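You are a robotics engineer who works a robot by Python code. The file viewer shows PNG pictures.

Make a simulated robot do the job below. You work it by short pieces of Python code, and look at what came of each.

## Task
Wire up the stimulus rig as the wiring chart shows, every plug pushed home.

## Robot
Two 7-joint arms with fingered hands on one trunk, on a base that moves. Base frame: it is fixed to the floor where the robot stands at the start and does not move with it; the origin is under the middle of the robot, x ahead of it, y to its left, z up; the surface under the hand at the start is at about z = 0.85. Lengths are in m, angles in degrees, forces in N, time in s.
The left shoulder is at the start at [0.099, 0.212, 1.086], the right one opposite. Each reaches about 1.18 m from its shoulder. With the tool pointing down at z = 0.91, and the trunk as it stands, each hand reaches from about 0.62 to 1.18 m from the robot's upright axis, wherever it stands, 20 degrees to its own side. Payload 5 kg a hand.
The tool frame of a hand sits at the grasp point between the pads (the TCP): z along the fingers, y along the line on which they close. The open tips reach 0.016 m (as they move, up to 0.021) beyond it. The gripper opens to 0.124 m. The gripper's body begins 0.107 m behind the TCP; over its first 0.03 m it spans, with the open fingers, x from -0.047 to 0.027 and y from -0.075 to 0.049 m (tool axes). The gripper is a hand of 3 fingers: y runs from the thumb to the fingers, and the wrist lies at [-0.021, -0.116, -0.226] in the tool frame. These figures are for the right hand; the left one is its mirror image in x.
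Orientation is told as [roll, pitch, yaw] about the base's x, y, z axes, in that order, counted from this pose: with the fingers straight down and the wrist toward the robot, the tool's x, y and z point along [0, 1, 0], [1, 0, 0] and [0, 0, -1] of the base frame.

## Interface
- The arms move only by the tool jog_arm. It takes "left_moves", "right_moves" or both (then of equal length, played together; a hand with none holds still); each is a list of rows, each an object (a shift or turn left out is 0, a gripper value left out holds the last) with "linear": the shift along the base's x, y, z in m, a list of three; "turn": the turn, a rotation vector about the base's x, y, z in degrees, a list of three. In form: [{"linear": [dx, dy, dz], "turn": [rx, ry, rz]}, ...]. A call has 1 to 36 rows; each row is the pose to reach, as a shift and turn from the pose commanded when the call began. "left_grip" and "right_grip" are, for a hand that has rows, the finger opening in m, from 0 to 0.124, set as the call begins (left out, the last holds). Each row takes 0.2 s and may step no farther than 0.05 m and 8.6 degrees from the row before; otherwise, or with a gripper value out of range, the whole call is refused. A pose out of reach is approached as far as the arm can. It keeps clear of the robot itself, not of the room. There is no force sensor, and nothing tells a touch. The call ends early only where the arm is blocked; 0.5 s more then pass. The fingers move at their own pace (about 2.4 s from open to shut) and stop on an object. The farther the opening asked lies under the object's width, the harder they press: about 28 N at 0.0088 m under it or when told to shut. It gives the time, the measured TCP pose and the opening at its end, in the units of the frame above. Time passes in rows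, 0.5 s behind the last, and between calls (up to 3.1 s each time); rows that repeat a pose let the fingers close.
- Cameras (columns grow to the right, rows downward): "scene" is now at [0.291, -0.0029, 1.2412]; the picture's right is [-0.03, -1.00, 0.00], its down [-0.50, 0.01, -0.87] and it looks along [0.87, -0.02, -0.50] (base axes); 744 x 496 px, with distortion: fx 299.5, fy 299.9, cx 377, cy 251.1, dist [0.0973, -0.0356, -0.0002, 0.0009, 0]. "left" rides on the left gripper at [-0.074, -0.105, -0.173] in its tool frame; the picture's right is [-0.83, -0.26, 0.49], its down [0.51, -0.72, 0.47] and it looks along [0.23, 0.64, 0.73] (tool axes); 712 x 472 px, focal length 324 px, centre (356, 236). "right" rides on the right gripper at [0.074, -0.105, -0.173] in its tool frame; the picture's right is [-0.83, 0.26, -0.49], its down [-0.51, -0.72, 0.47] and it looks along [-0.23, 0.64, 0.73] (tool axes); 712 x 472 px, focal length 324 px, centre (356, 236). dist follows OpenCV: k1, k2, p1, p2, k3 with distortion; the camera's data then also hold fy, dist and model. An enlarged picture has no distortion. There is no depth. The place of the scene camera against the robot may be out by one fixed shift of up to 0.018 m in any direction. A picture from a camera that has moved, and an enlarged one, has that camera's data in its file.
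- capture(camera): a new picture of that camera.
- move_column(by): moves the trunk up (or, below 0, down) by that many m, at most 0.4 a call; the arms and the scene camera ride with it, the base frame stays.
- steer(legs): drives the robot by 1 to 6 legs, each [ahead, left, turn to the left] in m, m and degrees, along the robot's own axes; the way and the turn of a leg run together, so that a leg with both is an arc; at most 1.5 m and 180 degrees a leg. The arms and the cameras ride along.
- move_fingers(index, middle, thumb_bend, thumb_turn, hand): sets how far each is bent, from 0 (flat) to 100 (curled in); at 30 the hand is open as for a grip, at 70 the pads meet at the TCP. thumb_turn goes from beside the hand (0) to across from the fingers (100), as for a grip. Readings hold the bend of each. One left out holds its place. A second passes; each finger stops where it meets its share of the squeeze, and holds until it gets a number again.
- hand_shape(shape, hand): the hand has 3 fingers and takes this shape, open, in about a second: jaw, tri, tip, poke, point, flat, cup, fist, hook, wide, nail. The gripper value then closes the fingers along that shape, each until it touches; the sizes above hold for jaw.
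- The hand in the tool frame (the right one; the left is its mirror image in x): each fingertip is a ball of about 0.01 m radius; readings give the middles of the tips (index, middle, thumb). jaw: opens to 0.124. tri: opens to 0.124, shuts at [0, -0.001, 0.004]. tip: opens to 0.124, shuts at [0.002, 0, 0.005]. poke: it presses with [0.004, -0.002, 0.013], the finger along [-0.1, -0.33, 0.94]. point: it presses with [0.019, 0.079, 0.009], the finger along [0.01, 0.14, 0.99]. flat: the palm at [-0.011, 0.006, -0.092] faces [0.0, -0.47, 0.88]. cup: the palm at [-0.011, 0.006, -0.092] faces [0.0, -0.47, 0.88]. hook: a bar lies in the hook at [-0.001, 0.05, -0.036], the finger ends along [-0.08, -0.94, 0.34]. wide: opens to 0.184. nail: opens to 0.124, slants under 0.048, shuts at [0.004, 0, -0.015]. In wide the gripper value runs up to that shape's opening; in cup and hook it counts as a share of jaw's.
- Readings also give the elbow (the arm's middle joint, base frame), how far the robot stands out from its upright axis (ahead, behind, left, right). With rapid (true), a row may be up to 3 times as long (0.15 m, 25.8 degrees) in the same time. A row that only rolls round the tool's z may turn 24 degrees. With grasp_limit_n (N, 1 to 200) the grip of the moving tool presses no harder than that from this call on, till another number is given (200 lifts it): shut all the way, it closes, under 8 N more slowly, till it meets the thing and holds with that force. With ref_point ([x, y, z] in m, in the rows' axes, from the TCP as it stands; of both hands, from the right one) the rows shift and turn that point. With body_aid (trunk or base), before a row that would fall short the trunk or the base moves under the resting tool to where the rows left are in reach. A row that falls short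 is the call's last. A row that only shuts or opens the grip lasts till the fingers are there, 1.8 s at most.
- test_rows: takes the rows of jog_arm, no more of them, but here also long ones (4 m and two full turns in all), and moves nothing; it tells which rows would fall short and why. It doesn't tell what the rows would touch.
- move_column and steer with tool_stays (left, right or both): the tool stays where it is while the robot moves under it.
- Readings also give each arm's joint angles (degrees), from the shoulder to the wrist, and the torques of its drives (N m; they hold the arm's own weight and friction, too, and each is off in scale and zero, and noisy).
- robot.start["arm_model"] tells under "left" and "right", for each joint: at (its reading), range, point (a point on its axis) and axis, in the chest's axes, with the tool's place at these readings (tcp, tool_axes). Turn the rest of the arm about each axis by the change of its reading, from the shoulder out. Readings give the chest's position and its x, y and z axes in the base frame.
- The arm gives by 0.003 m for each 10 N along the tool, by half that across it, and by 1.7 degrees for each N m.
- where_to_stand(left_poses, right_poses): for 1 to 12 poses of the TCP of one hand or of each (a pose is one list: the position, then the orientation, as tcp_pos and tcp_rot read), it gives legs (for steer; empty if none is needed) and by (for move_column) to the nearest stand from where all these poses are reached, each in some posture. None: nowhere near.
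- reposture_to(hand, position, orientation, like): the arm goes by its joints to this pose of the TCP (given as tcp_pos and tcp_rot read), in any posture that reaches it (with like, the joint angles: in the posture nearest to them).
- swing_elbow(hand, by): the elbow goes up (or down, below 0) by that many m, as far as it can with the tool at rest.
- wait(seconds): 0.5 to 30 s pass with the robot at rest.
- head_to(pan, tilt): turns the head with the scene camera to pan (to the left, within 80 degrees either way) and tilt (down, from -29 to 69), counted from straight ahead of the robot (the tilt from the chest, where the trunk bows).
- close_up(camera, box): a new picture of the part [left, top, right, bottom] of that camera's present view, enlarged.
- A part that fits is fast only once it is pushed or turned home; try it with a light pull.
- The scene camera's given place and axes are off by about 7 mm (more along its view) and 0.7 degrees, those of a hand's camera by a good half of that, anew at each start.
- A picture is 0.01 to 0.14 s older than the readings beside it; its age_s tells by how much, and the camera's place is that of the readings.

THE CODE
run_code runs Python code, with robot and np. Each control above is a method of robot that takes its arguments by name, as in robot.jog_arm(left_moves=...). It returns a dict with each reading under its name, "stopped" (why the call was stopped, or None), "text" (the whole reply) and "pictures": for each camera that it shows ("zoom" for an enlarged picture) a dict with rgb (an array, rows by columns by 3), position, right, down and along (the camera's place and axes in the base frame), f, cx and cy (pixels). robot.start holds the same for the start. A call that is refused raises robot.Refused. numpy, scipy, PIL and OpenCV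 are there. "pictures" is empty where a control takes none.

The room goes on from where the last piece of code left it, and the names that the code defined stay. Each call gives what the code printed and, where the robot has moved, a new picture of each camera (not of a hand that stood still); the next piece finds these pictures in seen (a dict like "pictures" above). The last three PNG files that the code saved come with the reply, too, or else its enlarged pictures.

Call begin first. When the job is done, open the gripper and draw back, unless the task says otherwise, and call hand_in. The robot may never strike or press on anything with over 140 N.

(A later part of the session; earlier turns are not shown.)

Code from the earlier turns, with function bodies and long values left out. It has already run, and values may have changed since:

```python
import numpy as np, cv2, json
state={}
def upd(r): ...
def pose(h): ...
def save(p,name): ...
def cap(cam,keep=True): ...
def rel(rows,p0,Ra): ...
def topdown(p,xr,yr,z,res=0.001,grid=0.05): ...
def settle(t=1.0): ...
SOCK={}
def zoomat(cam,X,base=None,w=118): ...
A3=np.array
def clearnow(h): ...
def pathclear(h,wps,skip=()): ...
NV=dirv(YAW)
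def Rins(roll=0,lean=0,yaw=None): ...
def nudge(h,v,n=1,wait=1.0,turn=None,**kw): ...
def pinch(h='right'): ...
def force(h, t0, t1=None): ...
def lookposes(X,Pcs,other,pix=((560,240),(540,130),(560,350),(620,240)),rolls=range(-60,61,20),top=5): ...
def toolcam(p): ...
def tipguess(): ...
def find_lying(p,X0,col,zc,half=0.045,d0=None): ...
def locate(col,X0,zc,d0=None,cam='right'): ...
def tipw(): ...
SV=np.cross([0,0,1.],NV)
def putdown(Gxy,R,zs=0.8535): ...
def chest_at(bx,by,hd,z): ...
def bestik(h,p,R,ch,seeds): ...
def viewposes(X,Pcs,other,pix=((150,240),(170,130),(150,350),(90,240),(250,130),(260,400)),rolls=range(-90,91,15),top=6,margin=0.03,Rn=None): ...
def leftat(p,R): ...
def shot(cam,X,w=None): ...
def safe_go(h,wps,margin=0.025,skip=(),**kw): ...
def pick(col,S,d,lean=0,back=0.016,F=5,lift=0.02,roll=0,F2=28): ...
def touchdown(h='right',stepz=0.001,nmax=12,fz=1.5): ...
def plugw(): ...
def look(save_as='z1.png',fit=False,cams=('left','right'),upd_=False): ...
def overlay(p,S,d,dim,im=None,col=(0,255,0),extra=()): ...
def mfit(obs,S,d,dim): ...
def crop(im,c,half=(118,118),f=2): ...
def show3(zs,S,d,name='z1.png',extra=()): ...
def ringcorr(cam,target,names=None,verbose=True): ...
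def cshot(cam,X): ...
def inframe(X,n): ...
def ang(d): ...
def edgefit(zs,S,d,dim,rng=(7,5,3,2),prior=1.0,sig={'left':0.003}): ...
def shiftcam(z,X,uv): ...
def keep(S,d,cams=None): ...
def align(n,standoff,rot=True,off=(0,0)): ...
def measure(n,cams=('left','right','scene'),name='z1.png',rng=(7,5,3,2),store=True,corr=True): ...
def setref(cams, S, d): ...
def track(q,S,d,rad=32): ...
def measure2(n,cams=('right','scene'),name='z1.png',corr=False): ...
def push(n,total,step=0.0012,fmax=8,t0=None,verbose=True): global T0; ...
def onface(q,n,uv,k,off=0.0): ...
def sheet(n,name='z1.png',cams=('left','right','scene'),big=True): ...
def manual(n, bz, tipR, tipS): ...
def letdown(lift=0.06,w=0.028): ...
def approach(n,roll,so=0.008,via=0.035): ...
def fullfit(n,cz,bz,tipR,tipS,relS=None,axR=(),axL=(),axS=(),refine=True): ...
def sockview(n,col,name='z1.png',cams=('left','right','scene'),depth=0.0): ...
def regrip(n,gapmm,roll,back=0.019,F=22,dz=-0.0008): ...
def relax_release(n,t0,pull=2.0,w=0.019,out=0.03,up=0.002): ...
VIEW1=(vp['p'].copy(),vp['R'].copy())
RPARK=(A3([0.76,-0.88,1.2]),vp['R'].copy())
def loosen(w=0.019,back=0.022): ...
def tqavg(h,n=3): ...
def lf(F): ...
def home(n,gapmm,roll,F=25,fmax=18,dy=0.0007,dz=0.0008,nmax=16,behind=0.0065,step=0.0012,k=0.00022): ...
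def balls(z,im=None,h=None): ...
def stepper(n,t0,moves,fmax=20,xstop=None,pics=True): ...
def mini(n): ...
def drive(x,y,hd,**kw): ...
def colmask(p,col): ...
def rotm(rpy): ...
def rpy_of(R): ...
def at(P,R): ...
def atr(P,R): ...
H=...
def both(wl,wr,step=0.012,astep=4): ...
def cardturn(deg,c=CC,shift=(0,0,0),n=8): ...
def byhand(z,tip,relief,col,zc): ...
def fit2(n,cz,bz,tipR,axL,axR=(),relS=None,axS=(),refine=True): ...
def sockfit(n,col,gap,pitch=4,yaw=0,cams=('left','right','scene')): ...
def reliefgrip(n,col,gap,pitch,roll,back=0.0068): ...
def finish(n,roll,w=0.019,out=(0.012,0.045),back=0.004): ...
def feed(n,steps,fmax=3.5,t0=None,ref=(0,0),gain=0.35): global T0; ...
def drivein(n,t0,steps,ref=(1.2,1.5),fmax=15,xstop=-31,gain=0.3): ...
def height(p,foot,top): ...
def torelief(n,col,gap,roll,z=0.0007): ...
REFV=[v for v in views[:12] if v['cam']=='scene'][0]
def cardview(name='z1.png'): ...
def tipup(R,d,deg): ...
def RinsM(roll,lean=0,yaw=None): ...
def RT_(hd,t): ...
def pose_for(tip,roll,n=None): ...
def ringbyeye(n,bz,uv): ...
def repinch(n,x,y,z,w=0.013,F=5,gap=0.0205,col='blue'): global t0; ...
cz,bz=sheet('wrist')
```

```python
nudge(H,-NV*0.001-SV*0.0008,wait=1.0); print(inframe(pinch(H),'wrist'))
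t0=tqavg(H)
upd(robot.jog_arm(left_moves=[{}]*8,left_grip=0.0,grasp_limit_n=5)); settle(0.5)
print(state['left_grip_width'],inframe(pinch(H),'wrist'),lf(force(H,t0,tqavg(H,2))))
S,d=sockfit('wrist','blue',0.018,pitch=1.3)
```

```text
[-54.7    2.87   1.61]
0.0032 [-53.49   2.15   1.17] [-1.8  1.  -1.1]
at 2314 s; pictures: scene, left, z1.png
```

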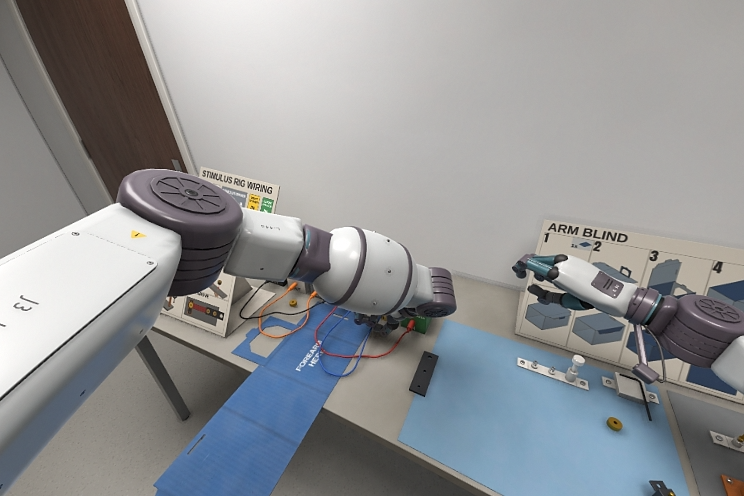

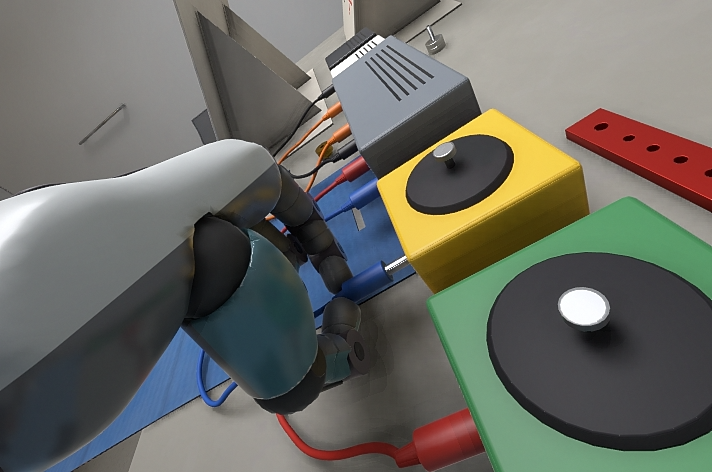

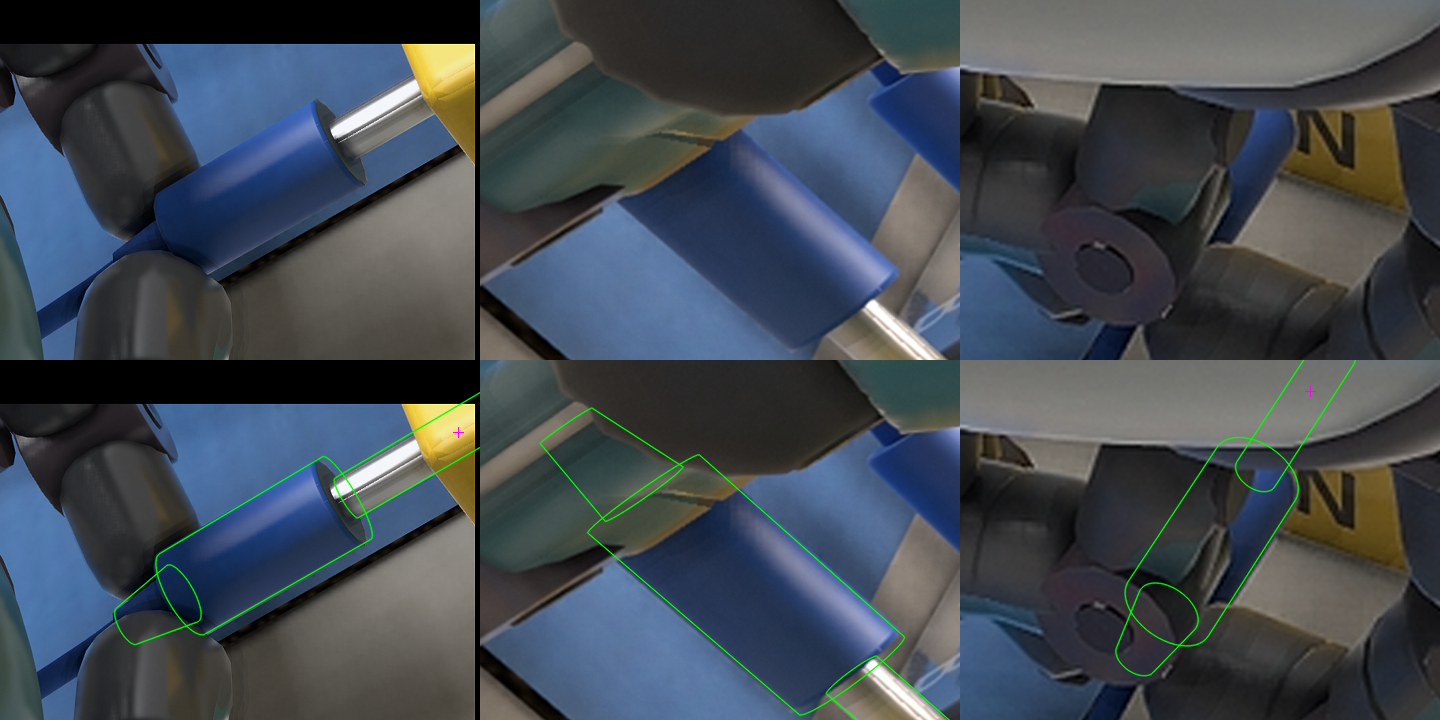

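```python
upd(robot.jog_arm(left_moves=[{}]*4,left_grip=0.0,grasp_limit_n=12)); settle(0.5)
print(state['left_grip_width'],inframe(pinch(H),'wrist'),lf(force(H,t0,tqavg(H,2))),clearnow(H))
drivein('wrist',t0,[1.5,2,2,2,2,2,2,2],ref=(1.4,1.3),fmax=14.5,xstop=-32,gain=0.15)
```

```text
0.0019 [-54.02   0.83   0.12] [-2.3  0.4 -0.4] {'table': (0.016, 2), 'boxes': (0.038, 4), 'clutter': (0.171, 13)}
0 1.5 [0.1 0.2] [-53.69   0.88  -0.36] [-3.9  0.7 -0.9] 0.0019
1 2 [0.1 0.2] [-49.77   0.37   1.31] [-2.2  1.3 -1. ] 0.0019
2 2 [ 0.2 -0. ] [-49.57   0.39   1.21] [-3.4  0.4  0. ] 0.0019
3 2 [0.2 0. ] [-48.     1.35   1.23] [-5.   0.  -0.4] 0.0019
4 2 [0. 0.] [-46.61   1.48   0.13] [-7.6 -0.2 -1.1] 0.0019
5 2 [-0.   0.2] [-45.92   0.64   0.53] [-10.3  -1.3  -1.5] 0.002
6 2 [0.1 0.1] [-45.04   1.52  -0.67] [-13.8  -2.6  -0.9] 0.0019
7 2 [-0.   0.3] [-41.48   1.54   1.45] [-8.3 -0.1 -1.5] 0.0019
at 2329 s; pictures: scene, left, z0.png
```

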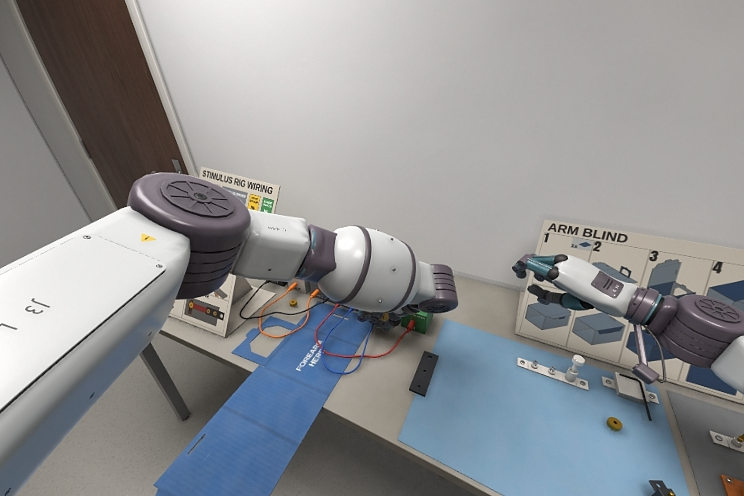

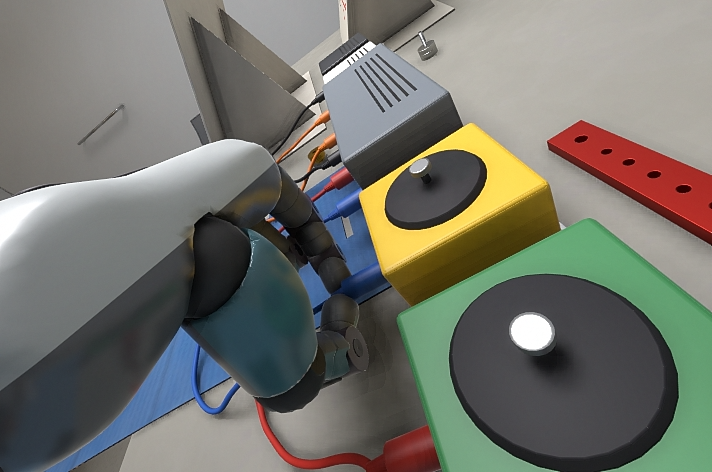

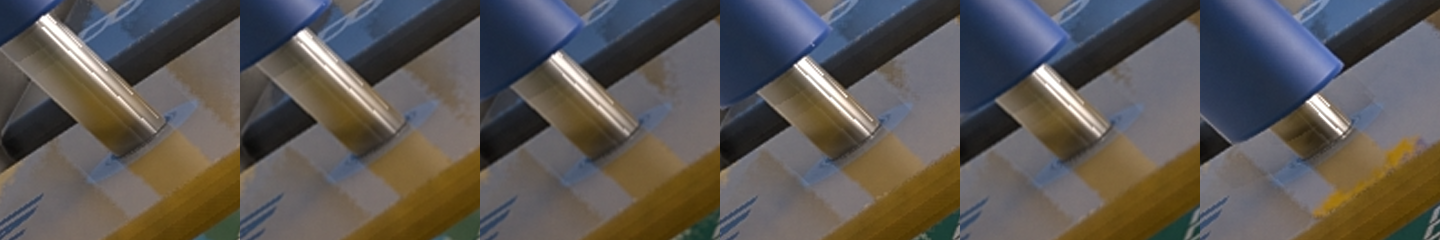

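```python
drivein('wrist',t0,[2,2,2,1.5,1.2,1.0,1.0],ref=(1.2,0.8),fmax=13.5,xstop=-31,gain=0.15); print(clearnow(H))
```

```text
0 2 [-0.1 -0.1] [-38.07   0.55   0.25] [-9.1  0.6 -2.6] 0.0019
1 2 [0.1 0.1] [-37.18   0.74   1.65] [-10.4  -1.1  -1.7] 0.0019
2 2 [ 0.1 -0.1] [-35.99  -0.26   0.95] [-9.6 -0.5 -2. ] 0.0019
3 1.5 [ 0.2 -0. ] [-34.84   0.35   1.55] [-11.3  -0.7  -2.5] 0.0019
4 1.2 [ 0.1 -0.1] [-34.66   0.37   1.26] [-14.4  -1.3  -0.9] 0.0022
{'table': (0.017, 2), 'boxes': (0.018, 4), 'clutter': (0.171, 13)}
at 2336 s; pictures: scene, left, z0.png
```

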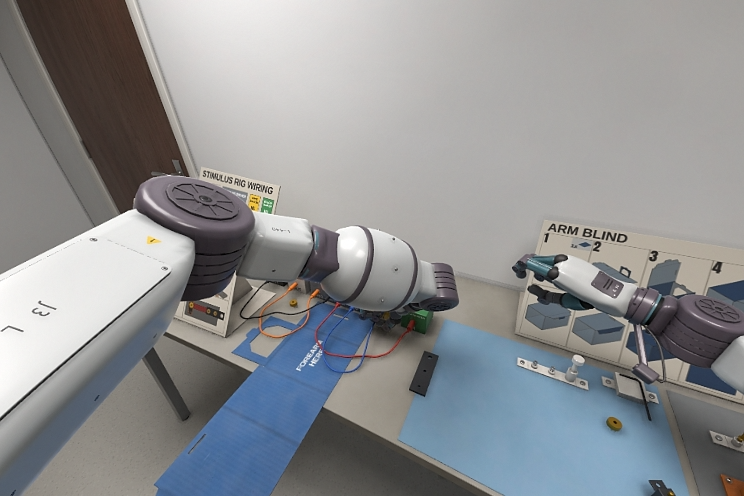

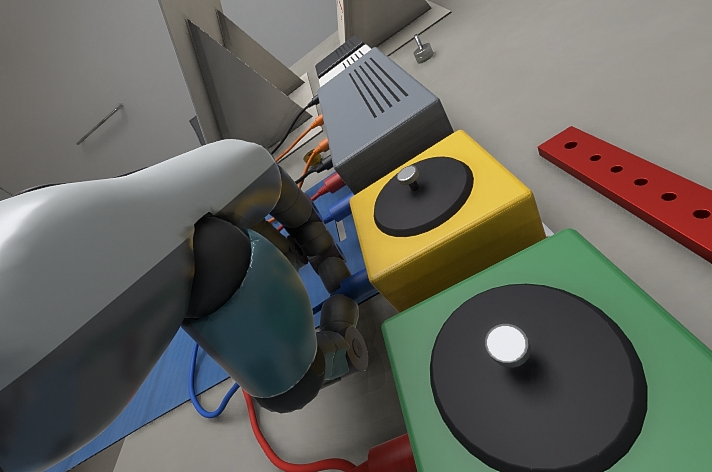

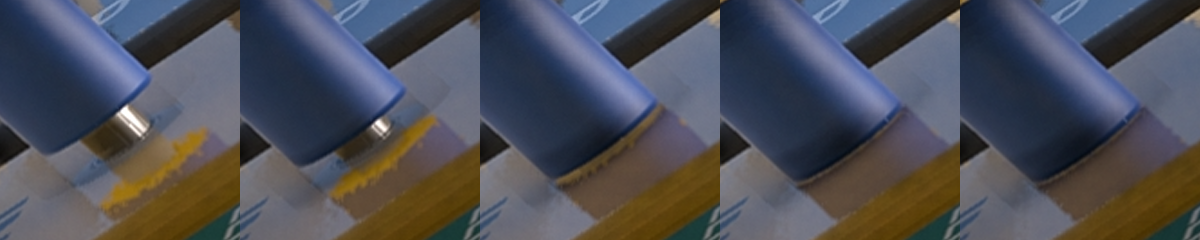

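```python
finish('wrist',12,w=0.021,out=(0.012,0.06))
cz=sockview('wrist','blue')
zb=zoomat('right',(SOCK['wrist']+SOCK['elbow'])/2-NV*0.012,w=130); save(zb['rgb'],'z0.png')
```

```text
light pull [ 4.3  1.8 -0.9]
at 2353 s; pictures: scene, left, z1.png, z0.png
```

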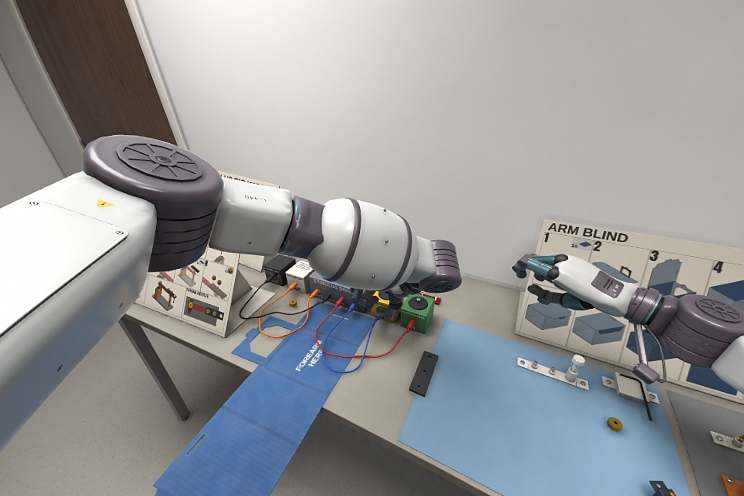

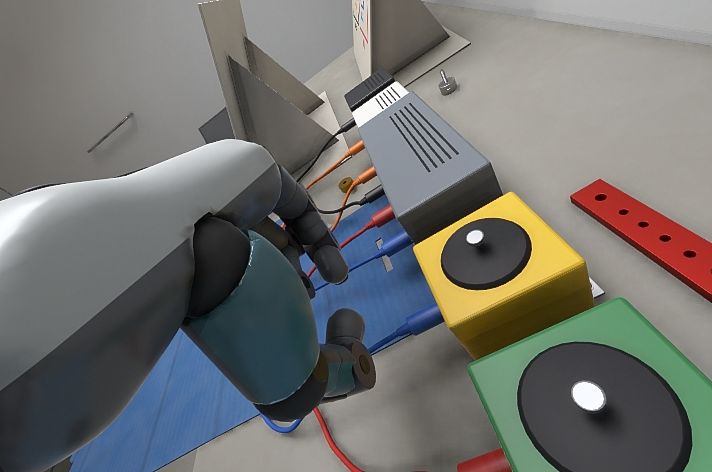

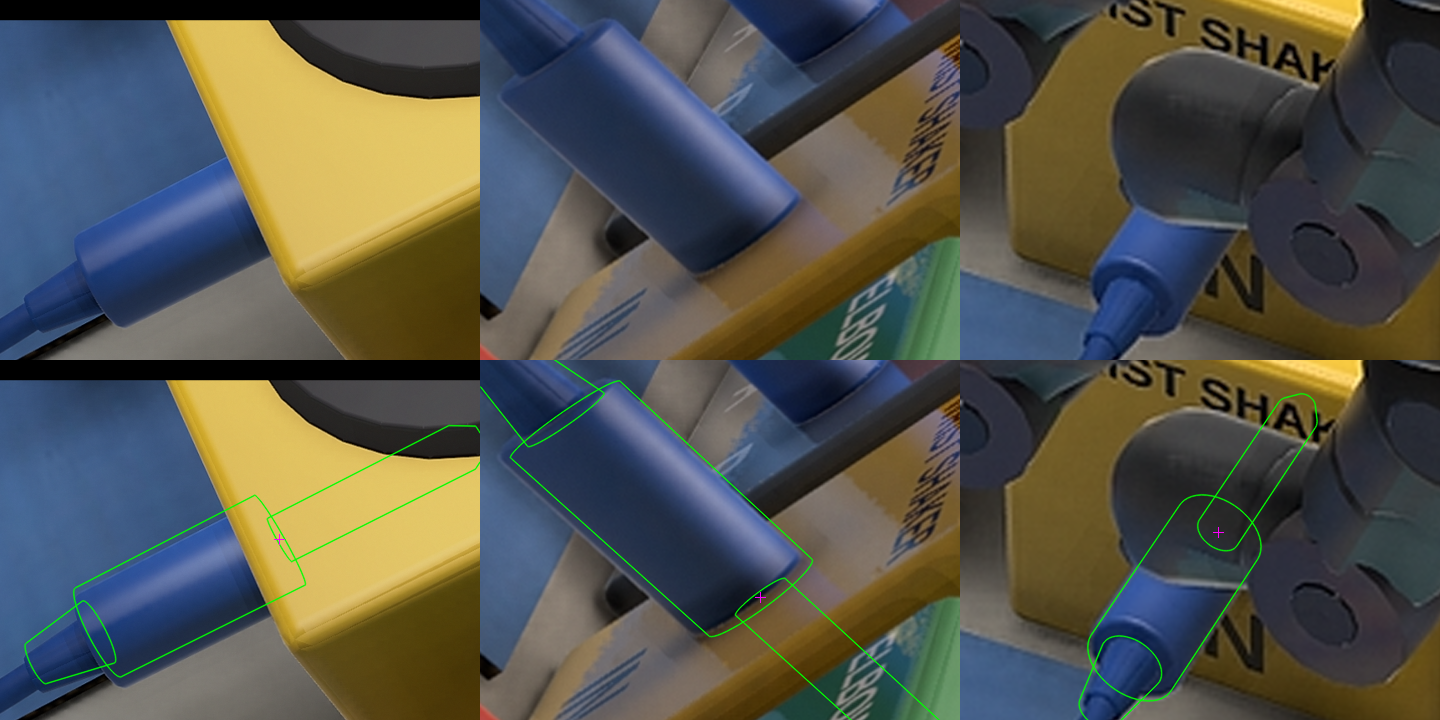

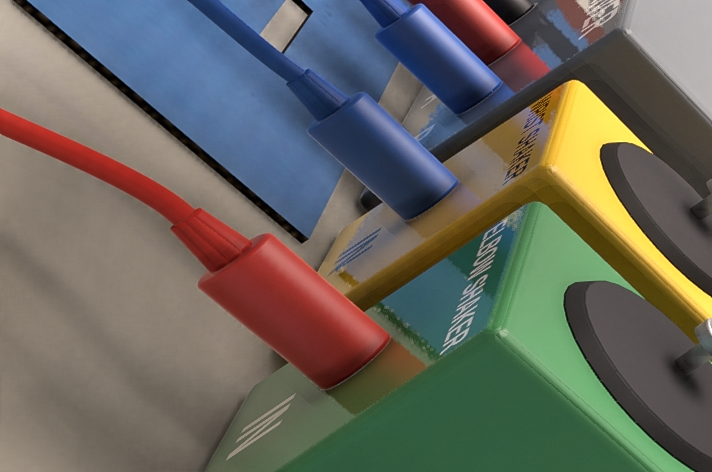

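```python
wps=[at([0.70,-0.50,1.03],Rins(5,0)),at([0.62,-0.36,1.20],Rins(0,0,-30))]
print(pathclear(H,wps))
p0,Ra=pose(H); r=robot.test_rows(left_moves=rel([(A3(p,float),R) for p,R in wps],p0,Ra)); print(r['text'][:300])
safe_go(H,wps,margin=0.025); settle(1.0)
print(state['left_elbow'],clearnow(H),state['left_joint angles'])
za=zoomat('scene',A3([0.78,-0.38,0.88]),w=220); save(za['rgb'],'z0.png')
zb=zoomat('right',(SOCK['tout']+SOCK['POWER'])/2-NV*0.012,w=70); save(zb['rgb'],'z1.png')
```

```text
(0.049, 'boxes', 1, [0.734, -0.514, 0.939])
every row is in reach
left fingertips at the last pose, as now bent (base frame): [[0.631, -0.342, 1.198], [0.602, -0.355, 1.241], [0.608, -0.377, 1.2]]
[0.1905, -0.177, 1.449] {'stroke': (0.192, 4), 'strokestrut': (0.292, 4), 'boxes': (0.312, 3)} [137.2, 49.9, -112.3, 112.3, 69.4, -91.8, 104.4]
at 2357 s; pictures: scene, left, z0.png, z1.png
```

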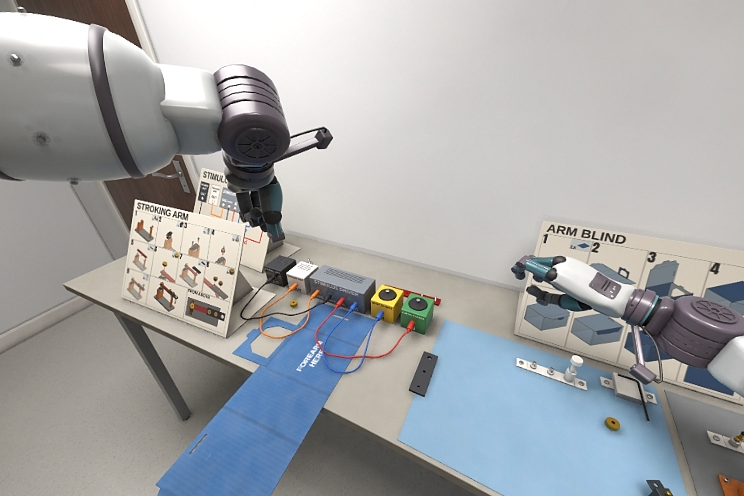

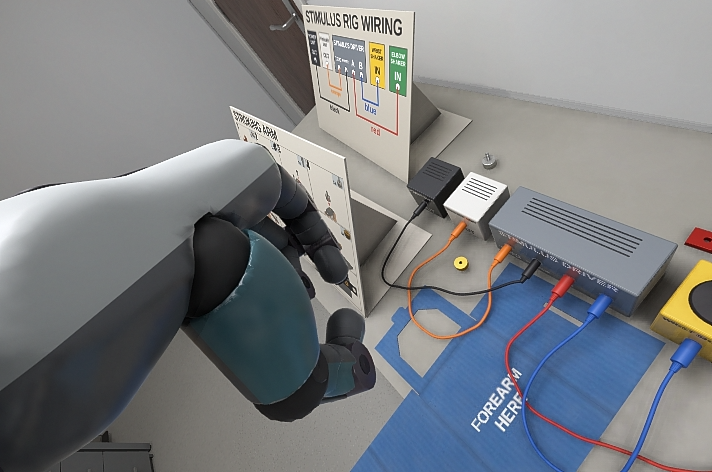

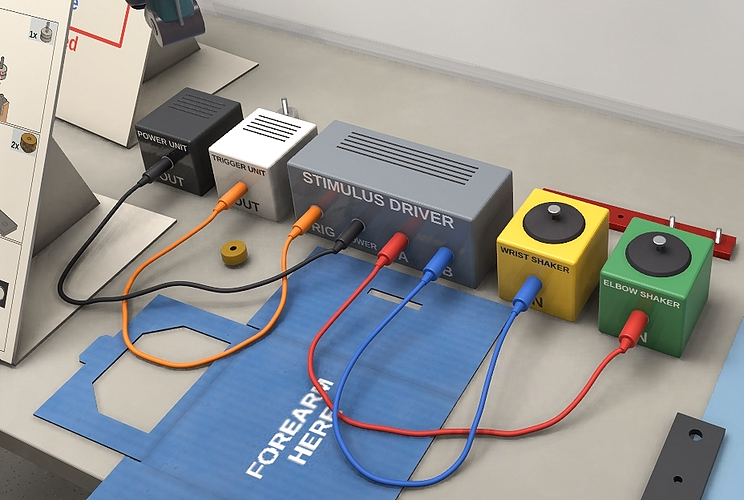

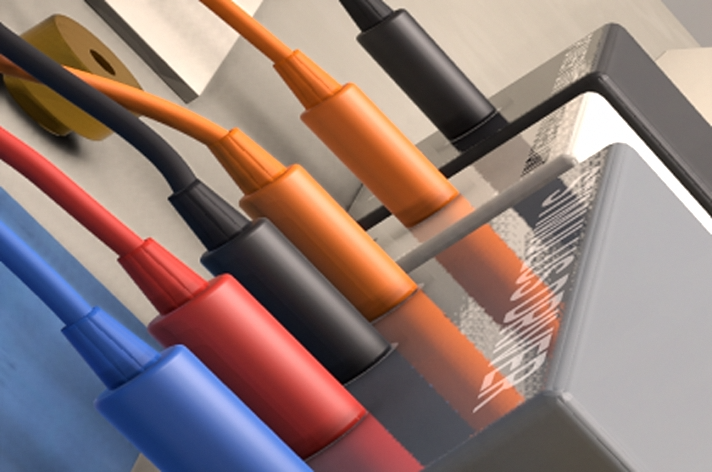

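```python
r=robot.close_up(camera='left',box=[270,0,480,150]); save(r['pictures']['zoom']['rgb'],'z0.png')
cardview('z1.png')
p=cap('scene',False)
save(np.vstack([np.asarray(topdown(q,(0.50,1.05),(-1.15,0.05),0.851,res=0.001)) for q in (REFV,p)]),'z2.png')
```

```text
at 2357 s; pictures: z0.png, z1.png, z2.png
```

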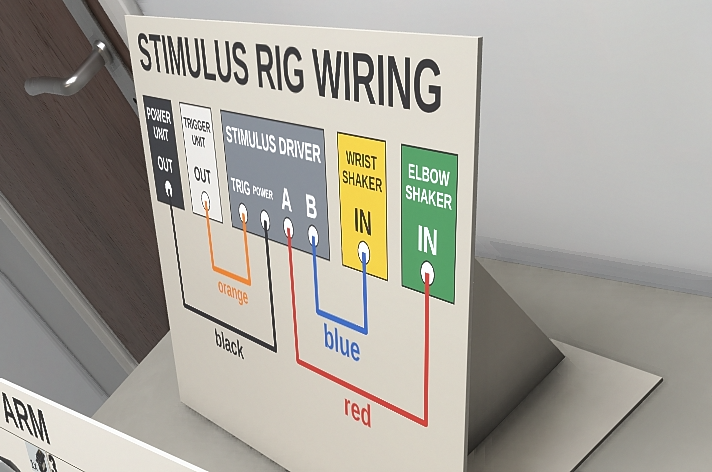

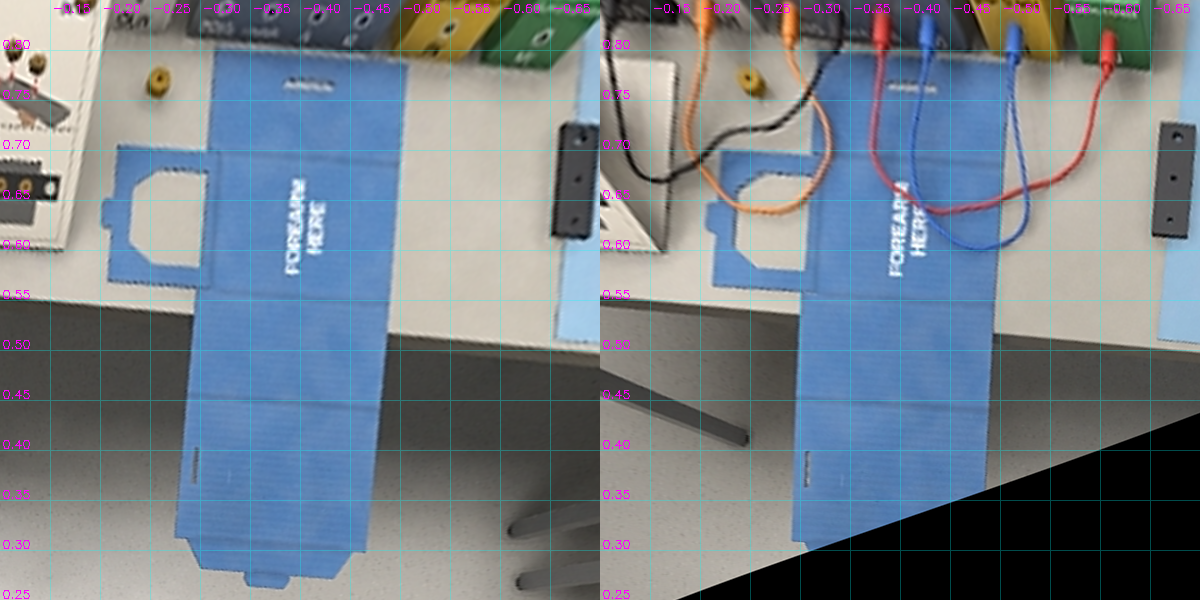

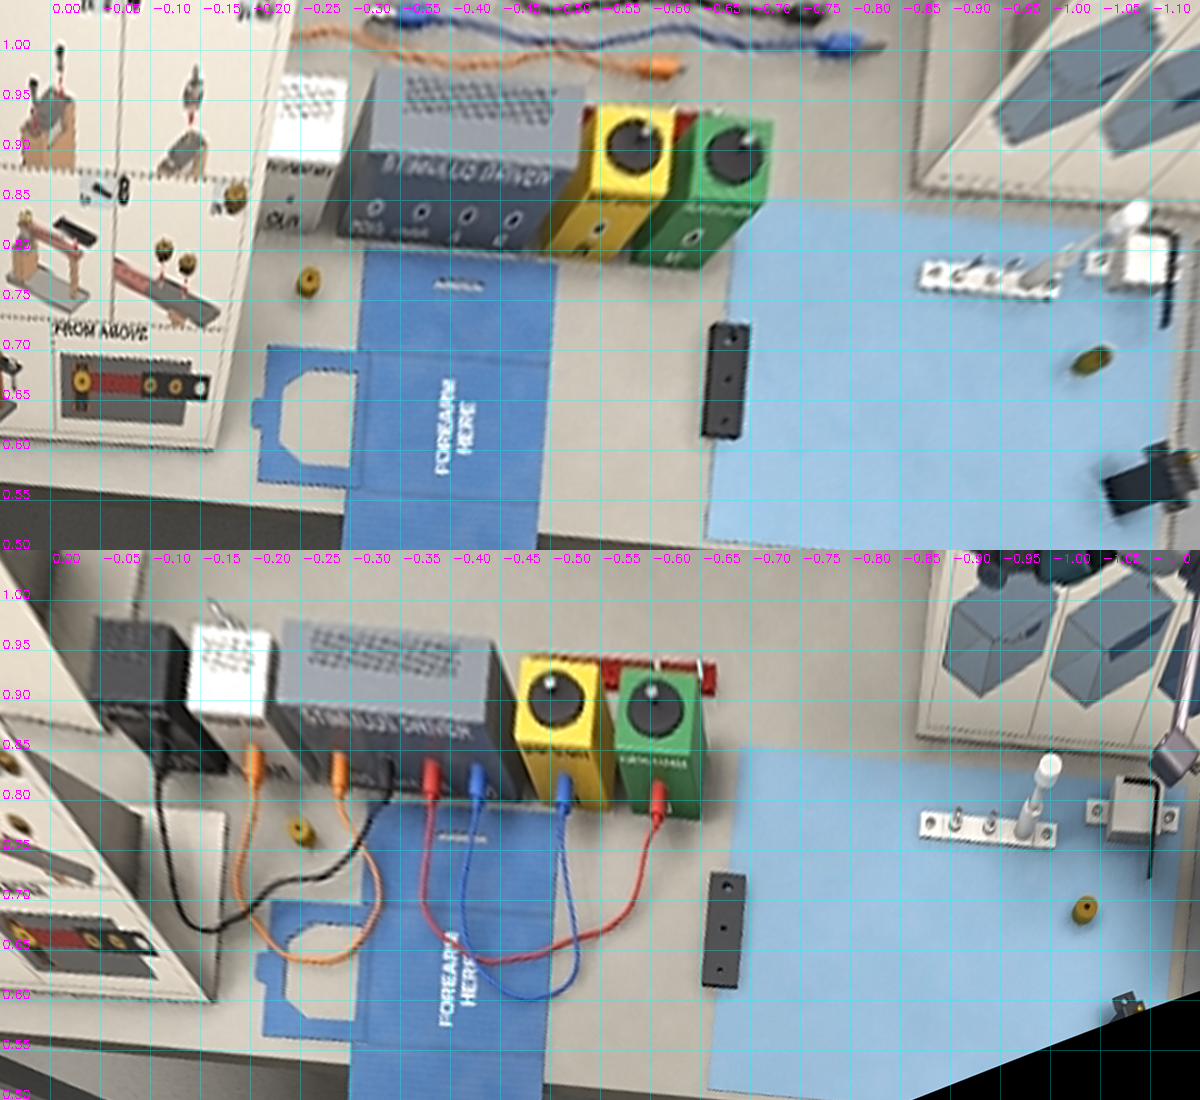

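```python
wr=[(A3([0.76,-0.93,1.18]),VIEW1[1]),(A3([0.66,-1.10,1.30]),RPARK[1])]
print(pathclear('right',wr))
safe_go('right',wr,margin=0.03); settle(0.5)
safe_go(H,[at([0.56,-0.30,1.25],Rins(0,0,-30))],margin=0.03)
upd(robot.jog_arm(left_moves=[{}]*10,right_moves=[{}]*10,left_grip=0.10,right_grip=0.10))
upd(robot.wait(seconds=3))
print(state['left_grip_width'],state['right_grip_width'],clearnow('left'),clearnow('right'))
za=zoomat('scene',A3([0.78,-0.38,0.88]),w=200); save(za['rgb'],'z0.png')
```

```text
(0.106, 'clutter', 14, [0.805, -0.848, 1.069])
0.1 0.1 {'stroke': (0.227, 3), 'strokestrut': (0.303, 3), 'table': (0.393, 0)} {'table': (0.214, 22), 'clutter2': (0.241, 19), 'clutter': (0.343, 19)}
at 2368 s; pictures: scene, right, left, z0.png
```

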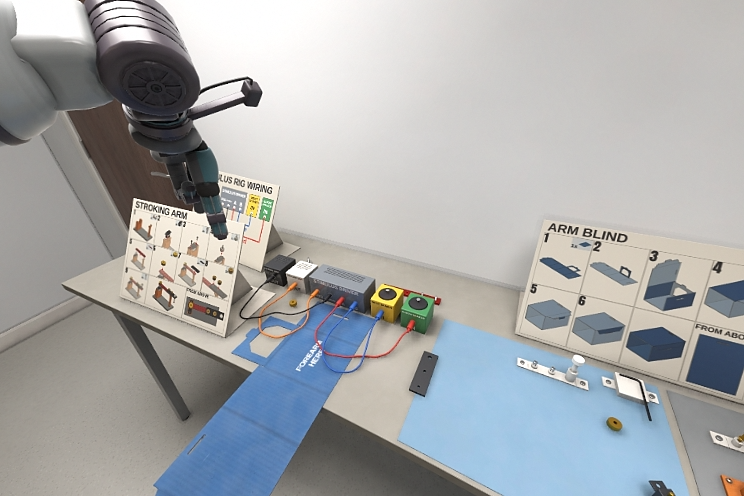

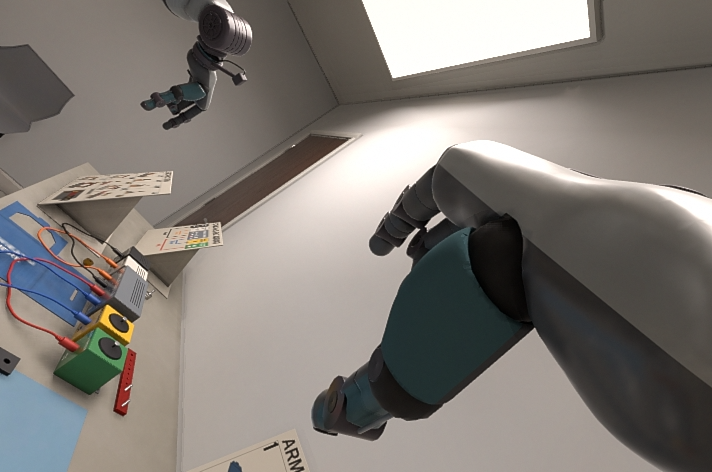

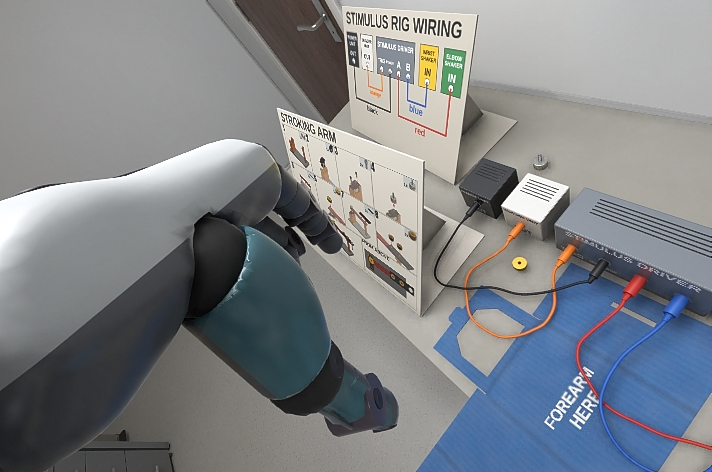

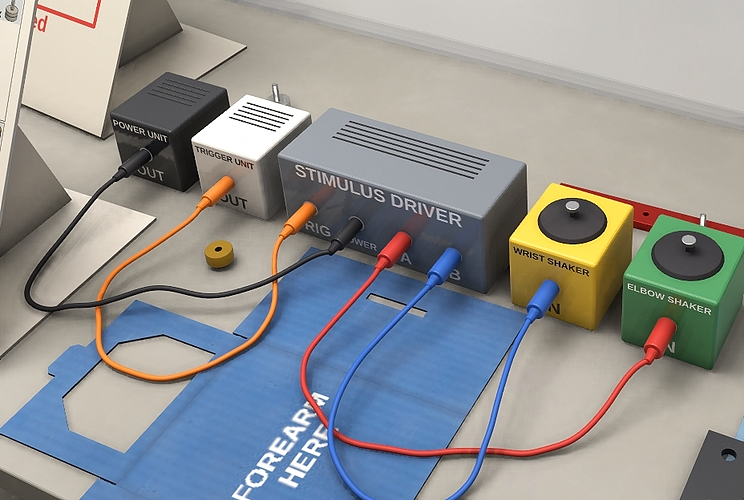

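Request:
hand_in()

```text
Handed in.
```

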